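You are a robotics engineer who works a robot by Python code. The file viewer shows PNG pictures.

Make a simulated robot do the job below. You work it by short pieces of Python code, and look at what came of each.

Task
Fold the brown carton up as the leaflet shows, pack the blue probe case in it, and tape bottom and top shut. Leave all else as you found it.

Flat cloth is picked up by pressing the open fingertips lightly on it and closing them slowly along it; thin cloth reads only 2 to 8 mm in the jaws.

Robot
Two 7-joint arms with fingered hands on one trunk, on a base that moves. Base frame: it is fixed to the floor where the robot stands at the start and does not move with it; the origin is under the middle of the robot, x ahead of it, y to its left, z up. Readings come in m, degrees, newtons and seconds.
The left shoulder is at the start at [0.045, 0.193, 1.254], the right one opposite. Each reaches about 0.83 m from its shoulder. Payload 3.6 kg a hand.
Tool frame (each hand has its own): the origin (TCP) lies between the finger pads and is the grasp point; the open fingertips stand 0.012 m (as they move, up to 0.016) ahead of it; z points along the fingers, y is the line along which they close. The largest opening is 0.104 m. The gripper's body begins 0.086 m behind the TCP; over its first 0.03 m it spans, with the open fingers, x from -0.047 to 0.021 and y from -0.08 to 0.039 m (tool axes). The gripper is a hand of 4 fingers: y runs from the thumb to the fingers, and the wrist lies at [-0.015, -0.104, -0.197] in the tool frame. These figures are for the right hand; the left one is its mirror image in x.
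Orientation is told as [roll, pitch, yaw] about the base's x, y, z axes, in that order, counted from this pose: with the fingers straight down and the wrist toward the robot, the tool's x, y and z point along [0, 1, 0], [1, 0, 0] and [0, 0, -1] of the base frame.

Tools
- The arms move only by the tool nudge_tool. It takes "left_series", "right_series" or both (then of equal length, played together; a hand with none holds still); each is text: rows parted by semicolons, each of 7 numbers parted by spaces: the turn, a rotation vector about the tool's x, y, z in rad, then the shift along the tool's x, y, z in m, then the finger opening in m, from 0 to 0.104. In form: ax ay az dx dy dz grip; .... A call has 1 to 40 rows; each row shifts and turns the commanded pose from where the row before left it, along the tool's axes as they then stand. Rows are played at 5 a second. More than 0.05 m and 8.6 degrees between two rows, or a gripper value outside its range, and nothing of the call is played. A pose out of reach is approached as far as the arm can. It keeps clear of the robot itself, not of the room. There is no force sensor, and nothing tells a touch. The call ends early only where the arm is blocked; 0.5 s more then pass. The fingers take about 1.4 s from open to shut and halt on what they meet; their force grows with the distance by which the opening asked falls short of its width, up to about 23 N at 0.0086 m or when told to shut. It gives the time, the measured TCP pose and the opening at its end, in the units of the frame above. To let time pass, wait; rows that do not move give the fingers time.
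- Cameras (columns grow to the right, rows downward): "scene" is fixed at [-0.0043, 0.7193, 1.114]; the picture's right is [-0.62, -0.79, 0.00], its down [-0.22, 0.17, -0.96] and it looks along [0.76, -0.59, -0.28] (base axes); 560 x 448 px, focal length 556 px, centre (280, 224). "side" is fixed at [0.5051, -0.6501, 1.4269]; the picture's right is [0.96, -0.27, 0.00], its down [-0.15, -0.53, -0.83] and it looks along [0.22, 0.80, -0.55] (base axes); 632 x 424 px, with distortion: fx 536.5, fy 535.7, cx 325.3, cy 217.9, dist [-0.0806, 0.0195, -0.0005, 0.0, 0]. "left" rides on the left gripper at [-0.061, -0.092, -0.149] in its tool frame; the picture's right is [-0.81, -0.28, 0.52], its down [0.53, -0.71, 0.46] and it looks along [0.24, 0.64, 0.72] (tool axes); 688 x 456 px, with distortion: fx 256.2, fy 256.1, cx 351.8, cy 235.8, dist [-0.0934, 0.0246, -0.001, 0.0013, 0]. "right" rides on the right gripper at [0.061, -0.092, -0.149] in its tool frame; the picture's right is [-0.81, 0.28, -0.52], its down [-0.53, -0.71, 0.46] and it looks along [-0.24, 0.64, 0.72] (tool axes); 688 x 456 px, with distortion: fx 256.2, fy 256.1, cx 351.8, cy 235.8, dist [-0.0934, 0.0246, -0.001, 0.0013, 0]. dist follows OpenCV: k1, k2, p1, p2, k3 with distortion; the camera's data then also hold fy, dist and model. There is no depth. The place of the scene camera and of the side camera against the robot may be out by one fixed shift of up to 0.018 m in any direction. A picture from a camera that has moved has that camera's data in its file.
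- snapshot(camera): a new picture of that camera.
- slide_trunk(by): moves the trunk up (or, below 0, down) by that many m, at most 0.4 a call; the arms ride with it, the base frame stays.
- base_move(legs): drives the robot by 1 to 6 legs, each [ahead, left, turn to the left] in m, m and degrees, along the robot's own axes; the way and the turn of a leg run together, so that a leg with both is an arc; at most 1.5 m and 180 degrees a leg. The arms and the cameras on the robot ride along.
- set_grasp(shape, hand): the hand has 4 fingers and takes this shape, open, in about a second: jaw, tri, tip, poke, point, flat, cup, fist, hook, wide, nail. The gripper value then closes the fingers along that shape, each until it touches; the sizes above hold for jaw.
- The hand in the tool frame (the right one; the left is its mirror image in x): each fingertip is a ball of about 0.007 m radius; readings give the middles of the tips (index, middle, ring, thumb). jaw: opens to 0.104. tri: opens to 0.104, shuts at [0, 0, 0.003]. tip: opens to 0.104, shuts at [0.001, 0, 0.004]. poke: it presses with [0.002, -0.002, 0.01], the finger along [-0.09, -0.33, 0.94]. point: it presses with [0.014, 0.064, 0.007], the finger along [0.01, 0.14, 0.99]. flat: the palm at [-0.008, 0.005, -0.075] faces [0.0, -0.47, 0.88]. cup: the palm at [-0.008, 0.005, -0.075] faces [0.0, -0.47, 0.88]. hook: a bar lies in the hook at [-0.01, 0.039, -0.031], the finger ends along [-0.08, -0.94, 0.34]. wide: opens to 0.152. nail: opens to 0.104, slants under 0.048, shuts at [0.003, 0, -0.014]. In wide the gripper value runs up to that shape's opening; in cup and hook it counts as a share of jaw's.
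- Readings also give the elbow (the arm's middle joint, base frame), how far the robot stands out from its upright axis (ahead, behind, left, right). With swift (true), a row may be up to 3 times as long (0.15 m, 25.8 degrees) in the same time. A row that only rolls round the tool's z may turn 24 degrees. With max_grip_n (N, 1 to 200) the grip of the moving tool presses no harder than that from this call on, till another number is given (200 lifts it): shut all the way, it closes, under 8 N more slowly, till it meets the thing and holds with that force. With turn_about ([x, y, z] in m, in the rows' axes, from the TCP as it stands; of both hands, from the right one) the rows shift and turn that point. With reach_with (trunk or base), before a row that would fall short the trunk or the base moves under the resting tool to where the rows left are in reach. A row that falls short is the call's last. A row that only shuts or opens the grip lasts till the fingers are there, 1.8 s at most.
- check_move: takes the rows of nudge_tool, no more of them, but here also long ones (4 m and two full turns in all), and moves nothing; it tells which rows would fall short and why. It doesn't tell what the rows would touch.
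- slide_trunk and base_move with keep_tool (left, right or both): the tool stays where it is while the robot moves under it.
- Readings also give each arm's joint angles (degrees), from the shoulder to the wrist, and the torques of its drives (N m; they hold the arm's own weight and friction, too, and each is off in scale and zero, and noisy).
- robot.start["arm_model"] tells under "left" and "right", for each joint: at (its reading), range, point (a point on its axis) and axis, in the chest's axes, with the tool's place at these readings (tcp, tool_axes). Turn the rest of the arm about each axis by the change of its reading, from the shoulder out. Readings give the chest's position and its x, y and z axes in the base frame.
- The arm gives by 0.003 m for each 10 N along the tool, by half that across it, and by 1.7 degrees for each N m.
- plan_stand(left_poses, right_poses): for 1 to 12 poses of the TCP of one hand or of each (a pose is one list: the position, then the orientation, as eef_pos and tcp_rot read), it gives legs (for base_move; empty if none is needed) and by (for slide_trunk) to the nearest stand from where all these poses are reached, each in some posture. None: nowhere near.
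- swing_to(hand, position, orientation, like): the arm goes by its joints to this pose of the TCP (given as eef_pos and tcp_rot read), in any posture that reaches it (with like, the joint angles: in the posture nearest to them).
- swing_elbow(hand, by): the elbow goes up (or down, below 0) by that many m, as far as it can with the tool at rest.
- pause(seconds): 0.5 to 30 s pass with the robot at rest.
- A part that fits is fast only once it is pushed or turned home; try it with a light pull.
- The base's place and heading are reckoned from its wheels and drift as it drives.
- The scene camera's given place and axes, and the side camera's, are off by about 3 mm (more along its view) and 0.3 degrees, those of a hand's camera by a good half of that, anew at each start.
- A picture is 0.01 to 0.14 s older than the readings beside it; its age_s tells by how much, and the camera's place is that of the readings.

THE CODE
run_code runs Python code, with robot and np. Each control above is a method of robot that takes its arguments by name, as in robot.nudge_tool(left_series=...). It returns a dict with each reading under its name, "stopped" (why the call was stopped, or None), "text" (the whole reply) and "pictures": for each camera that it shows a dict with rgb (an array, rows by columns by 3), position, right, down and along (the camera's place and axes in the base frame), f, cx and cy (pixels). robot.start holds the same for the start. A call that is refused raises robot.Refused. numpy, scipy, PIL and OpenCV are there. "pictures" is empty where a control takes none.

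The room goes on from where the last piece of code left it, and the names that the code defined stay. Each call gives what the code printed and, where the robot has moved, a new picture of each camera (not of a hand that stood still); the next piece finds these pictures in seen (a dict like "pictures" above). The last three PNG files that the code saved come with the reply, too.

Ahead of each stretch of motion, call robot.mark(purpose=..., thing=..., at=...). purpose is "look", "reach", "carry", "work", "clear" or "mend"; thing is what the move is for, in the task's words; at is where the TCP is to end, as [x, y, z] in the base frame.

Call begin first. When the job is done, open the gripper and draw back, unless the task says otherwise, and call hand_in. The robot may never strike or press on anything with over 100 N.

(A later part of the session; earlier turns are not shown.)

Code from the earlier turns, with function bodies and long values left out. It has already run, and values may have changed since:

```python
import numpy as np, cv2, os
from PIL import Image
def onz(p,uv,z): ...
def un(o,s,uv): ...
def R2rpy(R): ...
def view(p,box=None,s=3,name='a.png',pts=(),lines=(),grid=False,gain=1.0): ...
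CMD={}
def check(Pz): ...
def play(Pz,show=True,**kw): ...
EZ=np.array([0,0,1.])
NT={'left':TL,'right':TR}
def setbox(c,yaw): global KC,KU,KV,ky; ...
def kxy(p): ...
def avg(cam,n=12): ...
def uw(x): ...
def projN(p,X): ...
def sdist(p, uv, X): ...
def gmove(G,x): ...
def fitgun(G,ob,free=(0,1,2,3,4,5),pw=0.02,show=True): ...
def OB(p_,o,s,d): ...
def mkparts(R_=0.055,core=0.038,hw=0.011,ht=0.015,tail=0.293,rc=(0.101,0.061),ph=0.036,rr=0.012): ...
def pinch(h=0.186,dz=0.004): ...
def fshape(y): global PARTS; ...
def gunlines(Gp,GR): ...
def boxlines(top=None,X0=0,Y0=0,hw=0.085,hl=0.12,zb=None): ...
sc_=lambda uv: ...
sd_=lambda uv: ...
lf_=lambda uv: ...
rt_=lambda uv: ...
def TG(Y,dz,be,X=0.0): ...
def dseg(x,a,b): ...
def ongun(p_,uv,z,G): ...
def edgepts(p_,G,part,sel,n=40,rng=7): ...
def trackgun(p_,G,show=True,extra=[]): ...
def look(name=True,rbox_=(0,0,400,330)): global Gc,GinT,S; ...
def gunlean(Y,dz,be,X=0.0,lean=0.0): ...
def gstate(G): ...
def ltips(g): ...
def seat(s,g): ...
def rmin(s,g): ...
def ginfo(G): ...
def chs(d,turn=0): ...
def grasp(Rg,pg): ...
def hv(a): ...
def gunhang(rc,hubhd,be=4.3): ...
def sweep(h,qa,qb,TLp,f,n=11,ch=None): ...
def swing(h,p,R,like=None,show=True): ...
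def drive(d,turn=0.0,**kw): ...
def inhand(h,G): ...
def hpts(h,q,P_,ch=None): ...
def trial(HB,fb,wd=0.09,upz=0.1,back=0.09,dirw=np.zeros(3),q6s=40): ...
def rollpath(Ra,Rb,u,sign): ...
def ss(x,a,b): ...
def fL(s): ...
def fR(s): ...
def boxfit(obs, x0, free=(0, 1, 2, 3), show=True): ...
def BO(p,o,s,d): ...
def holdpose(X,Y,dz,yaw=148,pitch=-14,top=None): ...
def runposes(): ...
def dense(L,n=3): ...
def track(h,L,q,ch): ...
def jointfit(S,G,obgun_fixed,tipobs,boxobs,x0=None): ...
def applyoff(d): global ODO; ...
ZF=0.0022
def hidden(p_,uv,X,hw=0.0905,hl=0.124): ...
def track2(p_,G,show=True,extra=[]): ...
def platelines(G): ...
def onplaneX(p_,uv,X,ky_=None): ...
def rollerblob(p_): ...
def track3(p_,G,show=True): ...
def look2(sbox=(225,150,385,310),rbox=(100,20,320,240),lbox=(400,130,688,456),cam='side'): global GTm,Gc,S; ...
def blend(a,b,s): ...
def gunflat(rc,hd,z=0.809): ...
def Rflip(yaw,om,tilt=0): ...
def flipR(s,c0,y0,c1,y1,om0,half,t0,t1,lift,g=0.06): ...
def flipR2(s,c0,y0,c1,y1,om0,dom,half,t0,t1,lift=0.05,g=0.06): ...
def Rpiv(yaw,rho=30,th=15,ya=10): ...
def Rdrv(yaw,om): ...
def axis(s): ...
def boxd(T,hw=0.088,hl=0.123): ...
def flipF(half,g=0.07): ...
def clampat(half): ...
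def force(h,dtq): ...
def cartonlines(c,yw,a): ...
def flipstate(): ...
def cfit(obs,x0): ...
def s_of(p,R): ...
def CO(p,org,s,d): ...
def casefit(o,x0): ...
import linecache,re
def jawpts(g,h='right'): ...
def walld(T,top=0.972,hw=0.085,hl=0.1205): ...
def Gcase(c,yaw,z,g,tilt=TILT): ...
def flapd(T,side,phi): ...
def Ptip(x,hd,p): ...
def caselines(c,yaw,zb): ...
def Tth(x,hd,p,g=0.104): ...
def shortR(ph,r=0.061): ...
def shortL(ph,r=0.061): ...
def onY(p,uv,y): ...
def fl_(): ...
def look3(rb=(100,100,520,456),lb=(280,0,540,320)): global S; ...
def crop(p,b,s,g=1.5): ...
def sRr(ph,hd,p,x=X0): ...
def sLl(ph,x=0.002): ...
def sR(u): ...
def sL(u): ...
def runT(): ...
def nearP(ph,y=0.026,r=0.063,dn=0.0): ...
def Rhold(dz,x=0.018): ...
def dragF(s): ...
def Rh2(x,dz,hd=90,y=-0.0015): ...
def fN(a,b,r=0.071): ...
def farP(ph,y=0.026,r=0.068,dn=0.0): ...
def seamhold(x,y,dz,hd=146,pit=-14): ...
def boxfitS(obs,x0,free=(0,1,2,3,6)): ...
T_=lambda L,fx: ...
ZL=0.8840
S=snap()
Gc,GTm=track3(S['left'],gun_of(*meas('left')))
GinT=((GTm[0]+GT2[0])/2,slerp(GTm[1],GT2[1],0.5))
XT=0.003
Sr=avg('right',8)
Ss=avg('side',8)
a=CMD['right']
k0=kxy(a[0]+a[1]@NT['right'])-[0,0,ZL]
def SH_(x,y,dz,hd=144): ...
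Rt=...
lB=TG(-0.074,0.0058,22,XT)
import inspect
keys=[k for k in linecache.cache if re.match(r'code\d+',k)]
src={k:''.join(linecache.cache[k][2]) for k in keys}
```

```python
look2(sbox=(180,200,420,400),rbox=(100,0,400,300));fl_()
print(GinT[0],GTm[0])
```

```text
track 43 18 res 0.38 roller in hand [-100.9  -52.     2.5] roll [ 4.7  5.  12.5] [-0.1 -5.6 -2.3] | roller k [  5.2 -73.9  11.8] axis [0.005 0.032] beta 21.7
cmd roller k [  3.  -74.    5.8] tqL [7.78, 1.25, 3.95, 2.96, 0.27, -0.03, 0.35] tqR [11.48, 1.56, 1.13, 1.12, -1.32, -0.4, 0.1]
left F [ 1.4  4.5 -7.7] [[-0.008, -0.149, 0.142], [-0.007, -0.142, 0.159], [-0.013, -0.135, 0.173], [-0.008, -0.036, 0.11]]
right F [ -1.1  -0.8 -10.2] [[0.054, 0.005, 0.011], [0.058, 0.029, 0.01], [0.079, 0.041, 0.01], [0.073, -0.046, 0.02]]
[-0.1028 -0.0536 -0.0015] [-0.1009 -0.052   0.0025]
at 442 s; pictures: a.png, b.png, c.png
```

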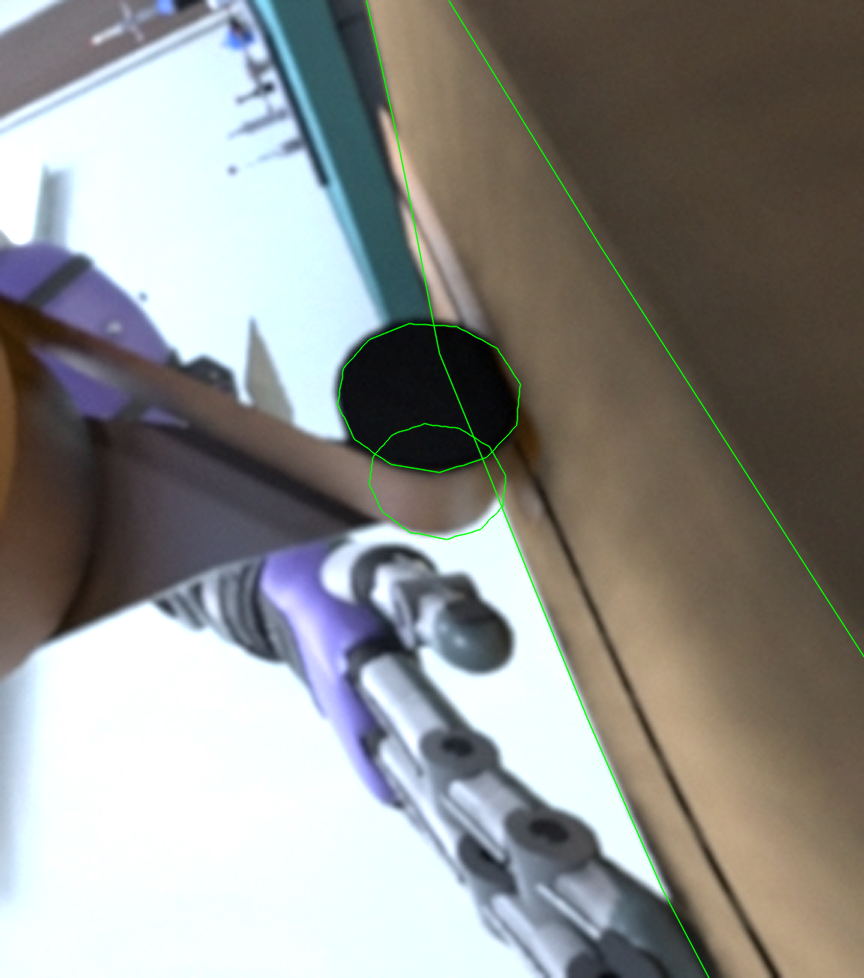

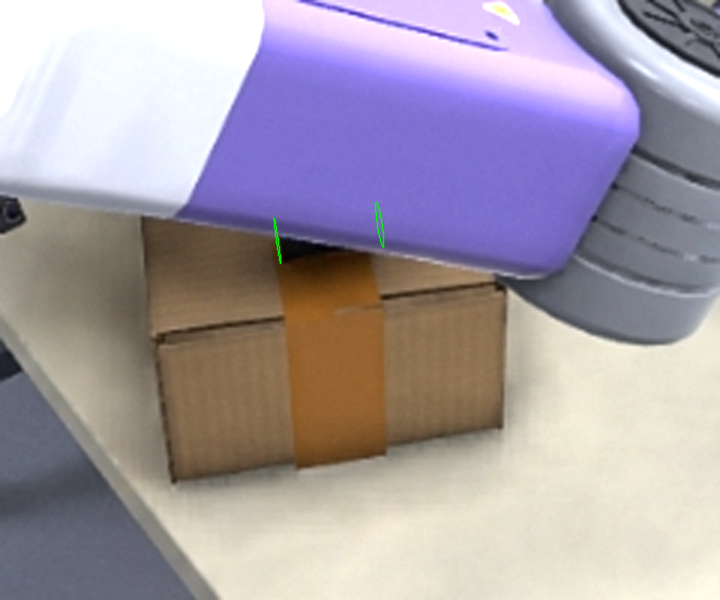

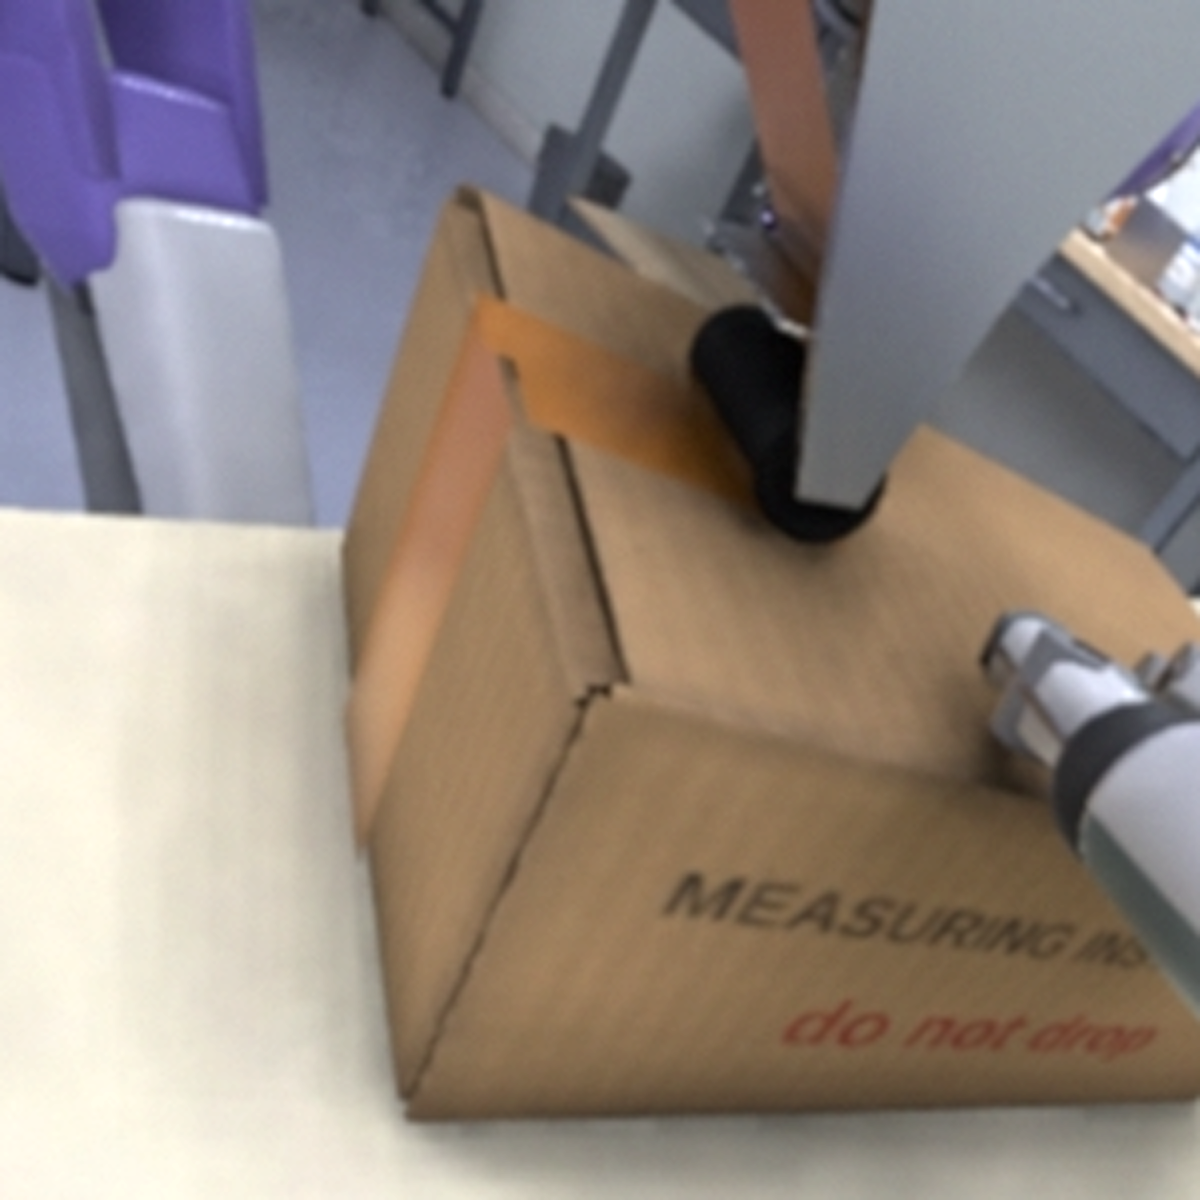

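```python
XT=0.002
Ys=np.linspace(-0.074,0.101,14)[1:]
way=[(y,0.007,min(54,22+(y+0.074)/(0.09+0.074)*32)) for y in Ys]
L=[TG(y,dz,b,XT) for y,dz,b in way]
r=check({'left':L})
print(np.round(L[-1][0],3))
robot.mark(purpose='work',thing='tape along the top seam',at=[float(v) for v in L[-1][0]])
play({'left':L});look2(sbox=(180,200,420,400),rbox=(100,0,500,300));fl_()
view(S['scene'],(270,90,500,300),4,'b.png',gain=1.7)
```

```text
13 rows; check: every row is in reach
left fingertips at the last pose, as now bent (base frame): [[0.614, 0.152, 1.041], [0.616, 0.167, 1.052], [0.611, 0.181, 1.06], [0.617, 0.23, 0.954]]
[0.615 0.196 0.996]
t 445.2
left [0.6133 0.1947 0.9985] [ 97.3 -52.9 -92.8] err mm [-1.8 -1.4  2.3] deg [-1.  -0.2  0.1] gap 0.0998 q [76.3, 45.2, -111.1, 85.8, -118.0, -76.0, 135.6]
right [0.7454 0.0039 0.8413] [ -0.4 -15.8 140.1] err mm [0.2 0.9 6. ] deg [ 1.5  1.1 -0. ] gap 0.0 q [76.7, 32.4, -75.3, 46.9, -53.4, 78.3, 72.4]
track 32 8 res 0.18 roller in hand [-103.1  -52.3    0.8] roll [ 4.   1.7 12.3] [ 0.2 -6.1 -3.9] | roller k [ 3.  97.  11.2] axis [0.019 0.013] beta 56.8
cmd roller k [  2. 101.   7.] tqL [11.62, 3.77, 5.22, 1.02, -0.16, -0.22, -0.25] tqR [12.93, 3.15, 0.45, -0.06, -1.94, -0.66, 0.01]
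left F [ 2.5 12.9 -3.1] [[-0.008, 0.105, 0.164], [-0.007, 0.12, 0.174], [-0.012, 0.134, 0.181], [-0.009, 0.181, 0.075]]
right F [  2.3  -2.  -10.2] [[0.055, 0.005, 0.012], [0.06, 0.03, 0.01], [0.081, 0.042, 0.012], [0.073, -0.046, 0.022]]
at 445 s; pictures: scene, left, side, a.png, c.png, b.png
```

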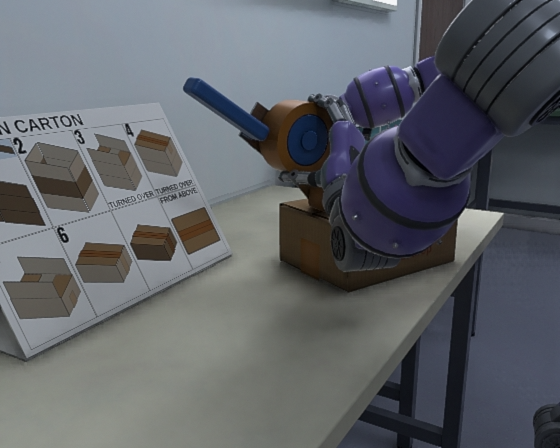

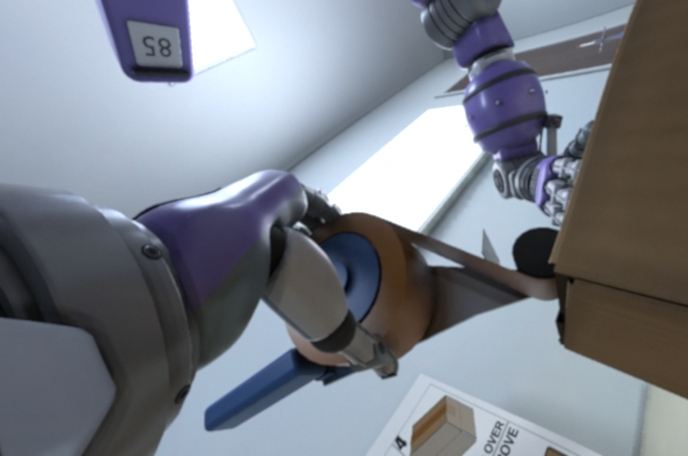

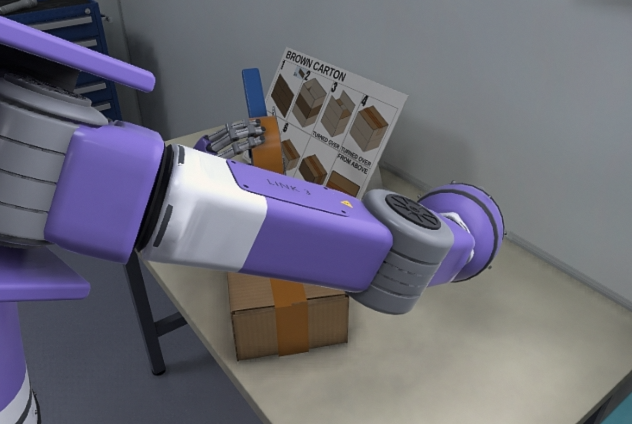

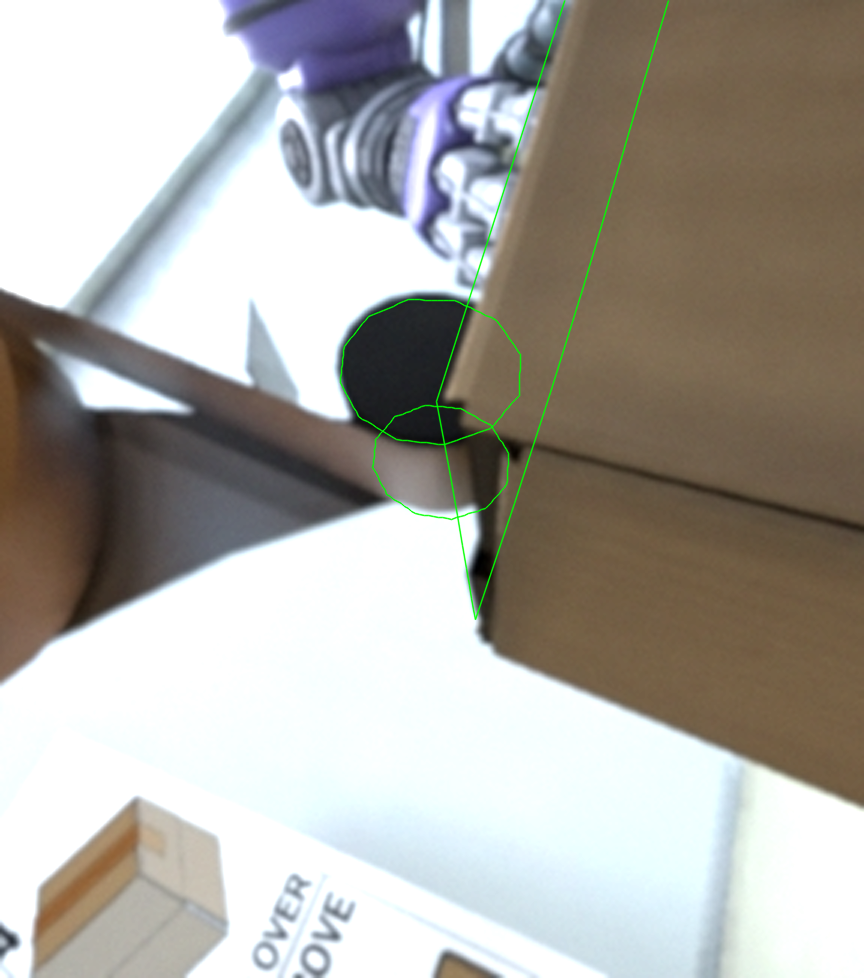

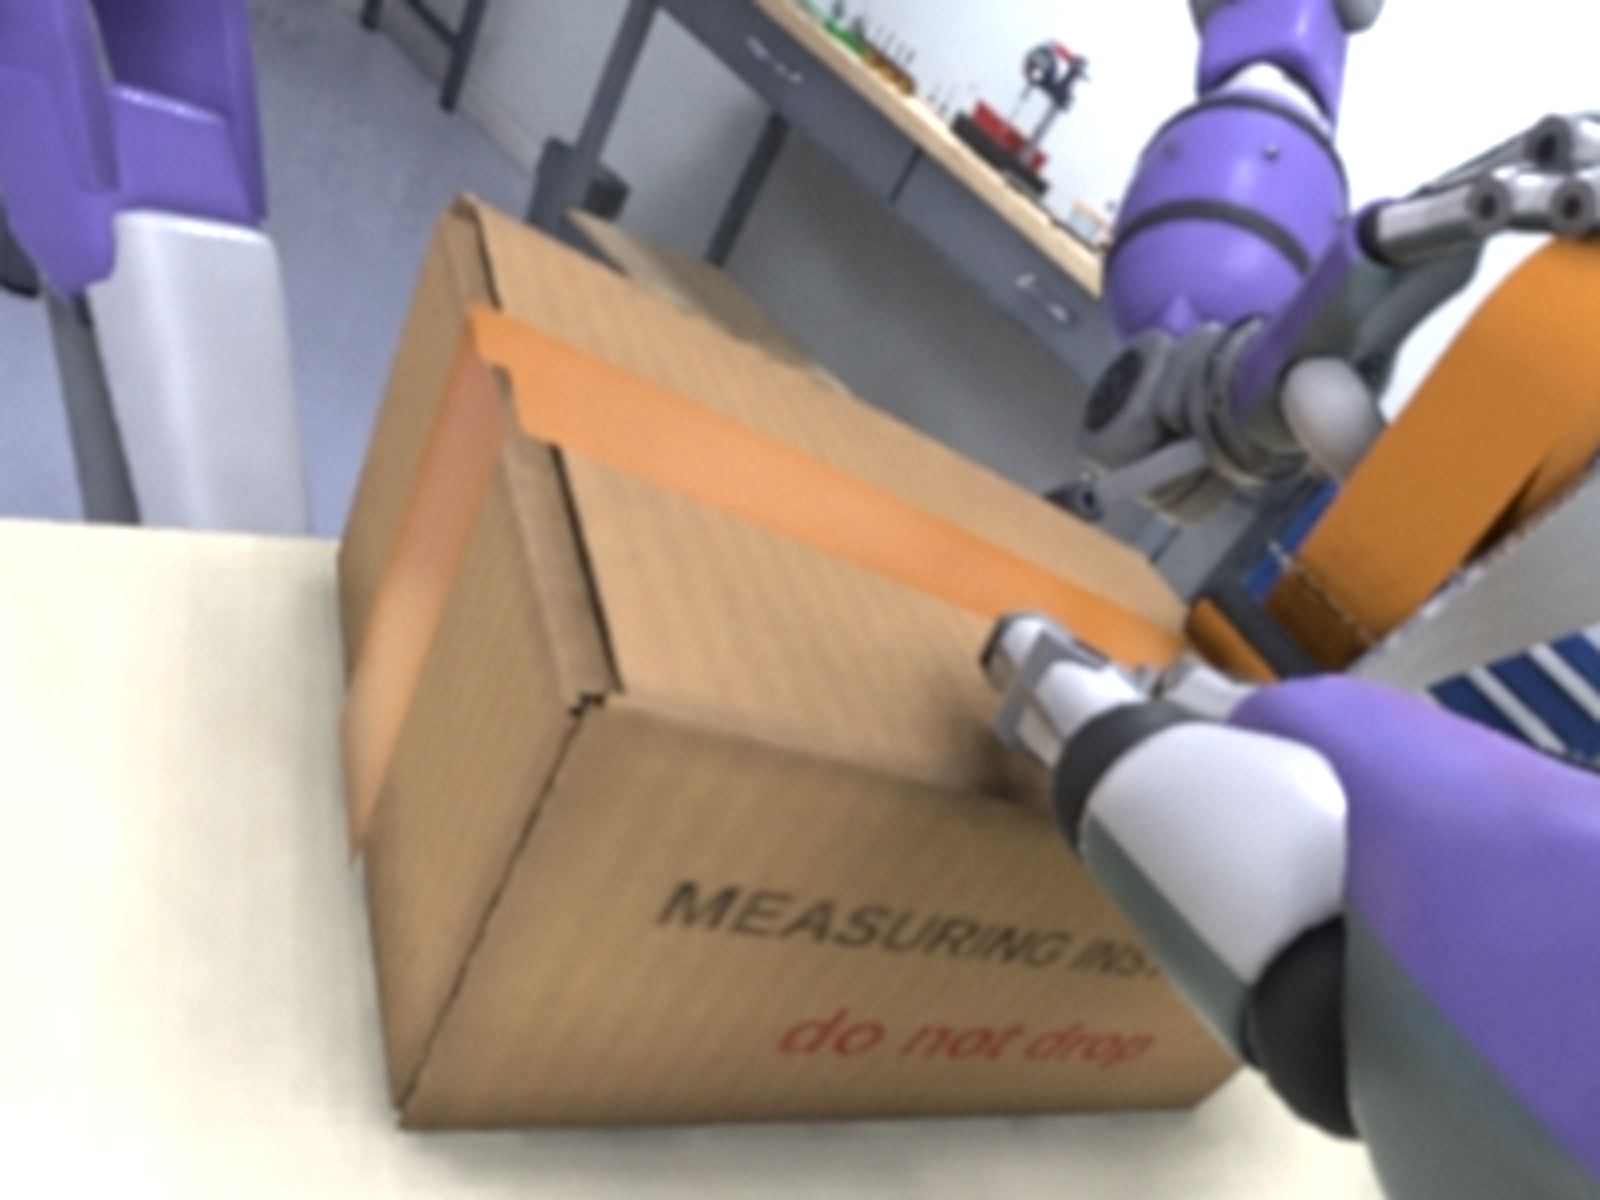

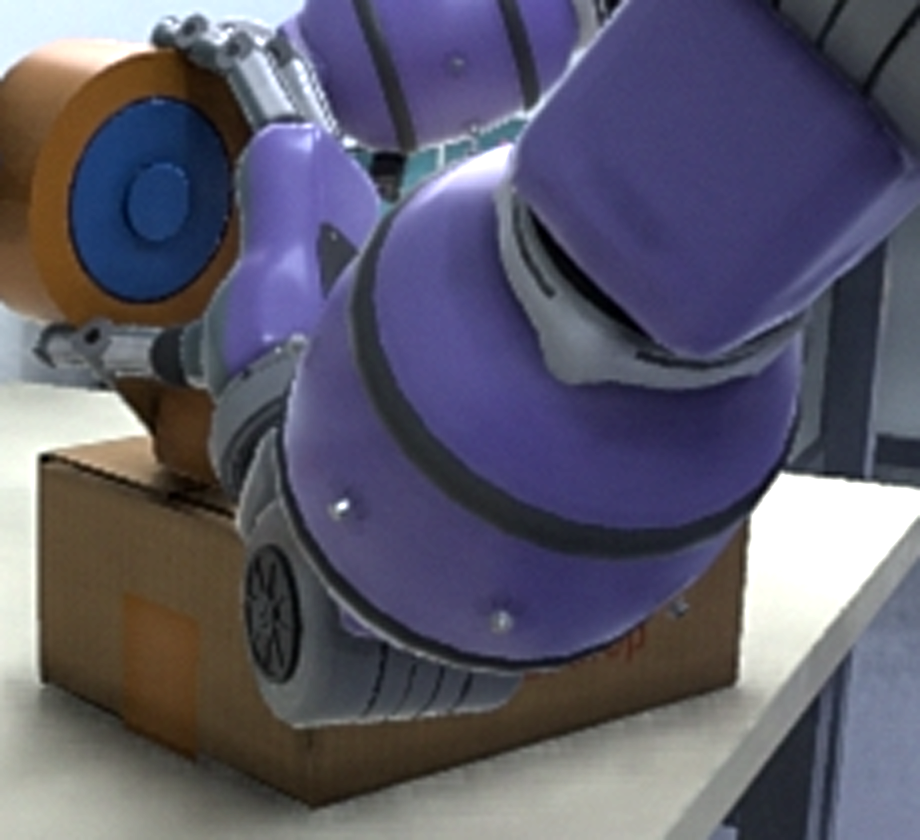

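```python
for n,uv,z in[('far bot',(42,682),0.7795),('near bot',(315,805),0.7795),('far top',(42,458),ZL),('near right bot',(738,682),0.7795)]:
    print(n,np.round(kxy(onz(S['scene'],un((270,90),4,uv),z+ZF))-[0,0,ZL],4))
for n,uv,z in[('near flap corner',(445,395),ZL),('far corner',(480,635),ZL-0.003)]:
    print(n,np.round(kxy(onz(S['left'],un((400,130),3,uv),z))-[0,0,ZL],4))
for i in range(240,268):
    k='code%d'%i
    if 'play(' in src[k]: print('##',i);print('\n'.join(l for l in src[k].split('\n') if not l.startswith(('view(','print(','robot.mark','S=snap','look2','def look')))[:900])
```

```text
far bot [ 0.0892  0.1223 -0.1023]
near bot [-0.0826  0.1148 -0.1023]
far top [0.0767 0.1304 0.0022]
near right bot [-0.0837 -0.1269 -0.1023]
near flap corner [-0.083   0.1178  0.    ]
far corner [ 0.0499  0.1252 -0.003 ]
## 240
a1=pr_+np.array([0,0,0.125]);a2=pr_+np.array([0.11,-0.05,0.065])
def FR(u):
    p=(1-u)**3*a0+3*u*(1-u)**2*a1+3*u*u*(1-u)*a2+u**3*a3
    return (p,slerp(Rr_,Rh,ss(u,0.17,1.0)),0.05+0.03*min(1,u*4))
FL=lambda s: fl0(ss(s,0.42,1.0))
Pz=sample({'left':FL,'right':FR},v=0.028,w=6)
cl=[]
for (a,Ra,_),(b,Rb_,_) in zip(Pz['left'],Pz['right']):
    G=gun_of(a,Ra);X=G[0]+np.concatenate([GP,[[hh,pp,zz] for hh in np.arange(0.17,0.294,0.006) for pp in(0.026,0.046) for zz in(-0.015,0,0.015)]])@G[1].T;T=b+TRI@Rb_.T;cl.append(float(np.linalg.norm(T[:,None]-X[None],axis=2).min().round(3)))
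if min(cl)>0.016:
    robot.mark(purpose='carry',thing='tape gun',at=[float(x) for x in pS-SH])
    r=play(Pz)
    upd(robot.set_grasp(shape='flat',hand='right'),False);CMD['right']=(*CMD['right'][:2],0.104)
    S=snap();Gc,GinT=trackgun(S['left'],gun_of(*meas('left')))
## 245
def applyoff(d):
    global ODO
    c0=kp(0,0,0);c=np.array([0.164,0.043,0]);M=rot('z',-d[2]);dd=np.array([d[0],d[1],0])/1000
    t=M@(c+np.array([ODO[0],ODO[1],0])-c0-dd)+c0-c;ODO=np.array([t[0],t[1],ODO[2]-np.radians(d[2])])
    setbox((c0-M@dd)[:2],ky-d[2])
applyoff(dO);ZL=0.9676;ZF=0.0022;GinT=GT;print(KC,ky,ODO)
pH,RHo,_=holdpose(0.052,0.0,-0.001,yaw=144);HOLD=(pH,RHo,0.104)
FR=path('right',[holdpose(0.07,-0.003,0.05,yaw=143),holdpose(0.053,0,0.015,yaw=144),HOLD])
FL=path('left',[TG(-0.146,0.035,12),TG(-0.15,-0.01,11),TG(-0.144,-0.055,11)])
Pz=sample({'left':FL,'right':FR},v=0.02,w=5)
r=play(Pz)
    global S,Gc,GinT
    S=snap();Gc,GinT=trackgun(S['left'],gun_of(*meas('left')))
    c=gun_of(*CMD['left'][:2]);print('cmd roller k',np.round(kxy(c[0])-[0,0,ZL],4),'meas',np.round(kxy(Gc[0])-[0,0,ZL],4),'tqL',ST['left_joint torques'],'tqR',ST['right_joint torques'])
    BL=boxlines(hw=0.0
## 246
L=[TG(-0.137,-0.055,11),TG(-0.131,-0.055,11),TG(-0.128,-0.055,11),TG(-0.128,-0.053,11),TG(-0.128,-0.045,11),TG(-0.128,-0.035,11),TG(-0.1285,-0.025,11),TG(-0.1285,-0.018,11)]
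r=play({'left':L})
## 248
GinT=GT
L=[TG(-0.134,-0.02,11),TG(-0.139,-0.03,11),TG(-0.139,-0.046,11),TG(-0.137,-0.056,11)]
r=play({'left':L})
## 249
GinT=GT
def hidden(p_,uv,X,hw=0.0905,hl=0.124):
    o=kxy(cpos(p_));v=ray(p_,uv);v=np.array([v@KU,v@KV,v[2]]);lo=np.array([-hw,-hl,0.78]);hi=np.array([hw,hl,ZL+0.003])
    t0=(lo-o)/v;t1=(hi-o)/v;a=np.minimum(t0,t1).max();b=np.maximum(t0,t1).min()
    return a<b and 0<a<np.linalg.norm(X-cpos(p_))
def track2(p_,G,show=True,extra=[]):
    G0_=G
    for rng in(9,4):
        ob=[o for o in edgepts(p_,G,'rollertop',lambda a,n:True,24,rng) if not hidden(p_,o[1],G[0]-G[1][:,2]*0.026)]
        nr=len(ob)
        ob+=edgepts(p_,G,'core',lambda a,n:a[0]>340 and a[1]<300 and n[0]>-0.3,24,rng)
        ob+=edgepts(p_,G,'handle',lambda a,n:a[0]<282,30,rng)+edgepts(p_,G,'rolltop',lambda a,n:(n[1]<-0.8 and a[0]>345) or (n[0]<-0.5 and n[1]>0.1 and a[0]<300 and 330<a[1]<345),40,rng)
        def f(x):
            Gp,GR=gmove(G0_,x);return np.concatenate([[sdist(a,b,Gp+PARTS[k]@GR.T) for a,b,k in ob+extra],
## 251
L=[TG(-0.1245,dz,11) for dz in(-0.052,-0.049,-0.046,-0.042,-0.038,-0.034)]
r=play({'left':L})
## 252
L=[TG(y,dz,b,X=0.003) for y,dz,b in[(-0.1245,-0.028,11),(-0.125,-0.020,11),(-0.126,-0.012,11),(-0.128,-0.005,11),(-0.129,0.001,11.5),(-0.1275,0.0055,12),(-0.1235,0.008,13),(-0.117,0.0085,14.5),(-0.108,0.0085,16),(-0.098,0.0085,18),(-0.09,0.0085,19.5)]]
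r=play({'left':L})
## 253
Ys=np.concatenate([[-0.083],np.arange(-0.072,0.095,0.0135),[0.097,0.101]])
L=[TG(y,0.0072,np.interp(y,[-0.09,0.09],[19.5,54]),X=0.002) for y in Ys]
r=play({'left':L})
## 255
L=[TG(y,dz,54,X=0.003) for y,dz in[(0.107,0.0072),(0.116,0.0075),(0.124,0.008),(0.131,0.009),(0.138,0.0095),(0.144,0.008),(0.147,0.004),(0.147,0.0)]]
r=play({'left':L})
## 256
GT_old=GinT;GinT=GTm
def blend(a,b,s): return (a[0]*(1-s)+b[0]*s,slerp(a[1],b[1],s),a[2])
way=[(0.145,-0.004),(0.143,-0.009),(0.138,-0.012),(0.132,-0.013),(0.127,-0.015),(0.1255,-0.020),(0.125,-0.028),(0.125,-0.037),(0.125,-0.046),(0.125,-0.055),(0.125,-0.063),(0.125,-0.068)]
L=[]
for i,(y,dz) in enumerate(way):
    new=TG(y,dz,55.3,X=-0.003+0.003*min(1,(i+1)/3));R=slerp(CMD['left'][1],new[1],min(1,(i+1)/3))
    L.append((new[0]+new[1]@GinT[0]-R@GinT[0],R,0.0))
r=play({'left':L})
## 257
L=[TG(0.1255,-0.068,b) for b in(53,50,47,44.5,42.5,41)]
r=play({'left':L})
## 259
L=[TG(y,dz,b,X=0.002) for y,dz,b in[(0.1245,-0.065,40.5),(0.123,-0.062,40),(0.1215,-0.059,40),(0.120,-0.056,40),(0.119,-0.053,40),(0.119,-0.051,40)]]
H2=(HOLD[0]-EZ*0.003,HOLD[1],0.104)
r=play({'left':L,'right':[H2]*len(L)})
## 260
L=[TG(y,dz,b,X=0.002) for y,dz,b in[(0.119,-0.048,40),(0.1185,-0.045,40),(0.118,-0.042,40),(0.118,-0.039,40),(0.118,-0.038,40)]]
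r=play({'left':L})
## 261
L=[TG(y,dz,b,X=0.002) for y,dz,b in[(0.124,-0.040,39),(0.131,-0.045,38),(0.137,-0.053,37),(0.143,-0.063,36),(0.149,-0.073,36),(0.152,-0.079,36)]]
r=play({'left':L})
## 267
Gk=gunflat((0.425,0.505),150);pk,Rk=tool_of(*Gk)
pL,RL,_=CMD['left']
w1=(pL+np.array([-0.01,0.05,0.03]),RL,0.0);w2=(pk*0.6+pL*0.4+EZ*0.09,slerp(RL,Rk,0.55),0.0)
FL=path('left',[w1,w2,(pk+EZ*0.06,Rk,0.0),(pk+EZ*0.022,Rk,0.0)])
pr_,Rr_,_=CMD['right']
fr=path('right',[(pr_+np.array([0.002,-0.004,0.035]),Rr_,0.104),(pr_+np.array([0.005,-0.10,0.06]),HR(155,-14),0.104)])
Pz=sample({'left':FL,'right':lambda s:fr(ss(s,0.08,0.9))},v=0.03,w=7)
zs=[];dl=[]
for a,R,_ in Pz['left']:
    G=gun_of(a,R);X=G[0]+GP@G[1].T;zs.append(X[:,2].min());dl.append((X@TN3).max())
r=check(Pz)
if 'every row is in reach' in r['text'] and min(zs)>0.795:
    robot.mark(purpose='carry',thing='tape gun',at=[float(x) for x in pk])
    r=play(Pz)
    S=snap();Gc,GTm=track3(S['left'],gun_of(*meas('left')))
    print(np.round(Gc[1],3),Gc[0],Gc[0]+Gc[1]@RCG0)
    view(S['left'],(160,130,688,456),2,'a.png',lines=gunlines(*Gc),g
at 445 s; pictures: none, as the robot has not moved
```

```python
L=[TG(y,dz,54,X=0.002) for y,dz in[(0.107,0.0072),(0.115,0.0075),(0.123,0.008),(0.130,0.009),(0.137,0.0095),(0.143,0.008),(0.146,0.004),(0.146,0.0)]]
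r=check({'left':L})
play({'left':L});look2(sbox=(180,200,420,400),rbox=(100,0,500,300));fl_()
view(S['scene'],(240,90,420,300),5,'b.png',gain=1.7,lines=[[x+EZ*ZF for x in l] for l in gunlines(*Gc)[2:4]])
```

```text
8 rows; check: every row is in reach
left fingertips at the last pose, as now bent (base frame): [[0.616, 0.197, 1.035], [0.619, 0.212, 1.045], [0.614, 0.226, 1.052], [0.62, 0.274, 0.947]]
t 447.4
left [0.6174 0.24   0.9913] [ 96.8 -52.  -92.6] err mm [-0.1 -1.   2.1] deg [-0.1  0.1 -0.1] gap 0.1005 q [77.0, 44.5, -111.2, 76.1, -119.8, -79.5, 143.6]
right [0.7454 0.0042 0.8414] [ -0.4 -15.8 140.2] err mm [0.2 1.2 6.1] deg [1.5 1.1 0.1] gap 0.0959 q [76.7, 32.4, -75.3, 47.0, -53.4, 78.3, 72.4]
track 50 24 res 0.25 roller in hand [-101.7  -56.8   -2.3] roll [ 3.7  0.2 10.2] [ 0.9 -6.3 -2.2] | roller k [  0.8 147.7   0.2] axis [ 0.022 -0.006] beta 54.2
cmd roller k [  2. 146.   0.] tqL [14.53, 3.54, 7.62, 1.87, 0.34, -1.51, -0.03] tqR [12.67, 3.65, 0.75, -0.12, -2.05, -0.82, 0.05]
left F [ 2.  13.1  3.6] [[-0.007, 0.151, 0.154], [-0.006, 0.165, 0.164], [-0.01, 0.179, 0.174], [-0.008, 0.23, 0.068]]
right F [  2.8  -2.4 -10.4] [[0.055, 0.005, 0.012], [0.06, 0.03, 0.01], [0.081, 0.042, 0.012], [0.073, -0.046, 0.022]]
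at 447 s; pictures: scene, right, left, side, a.png, c.png, b.png
```

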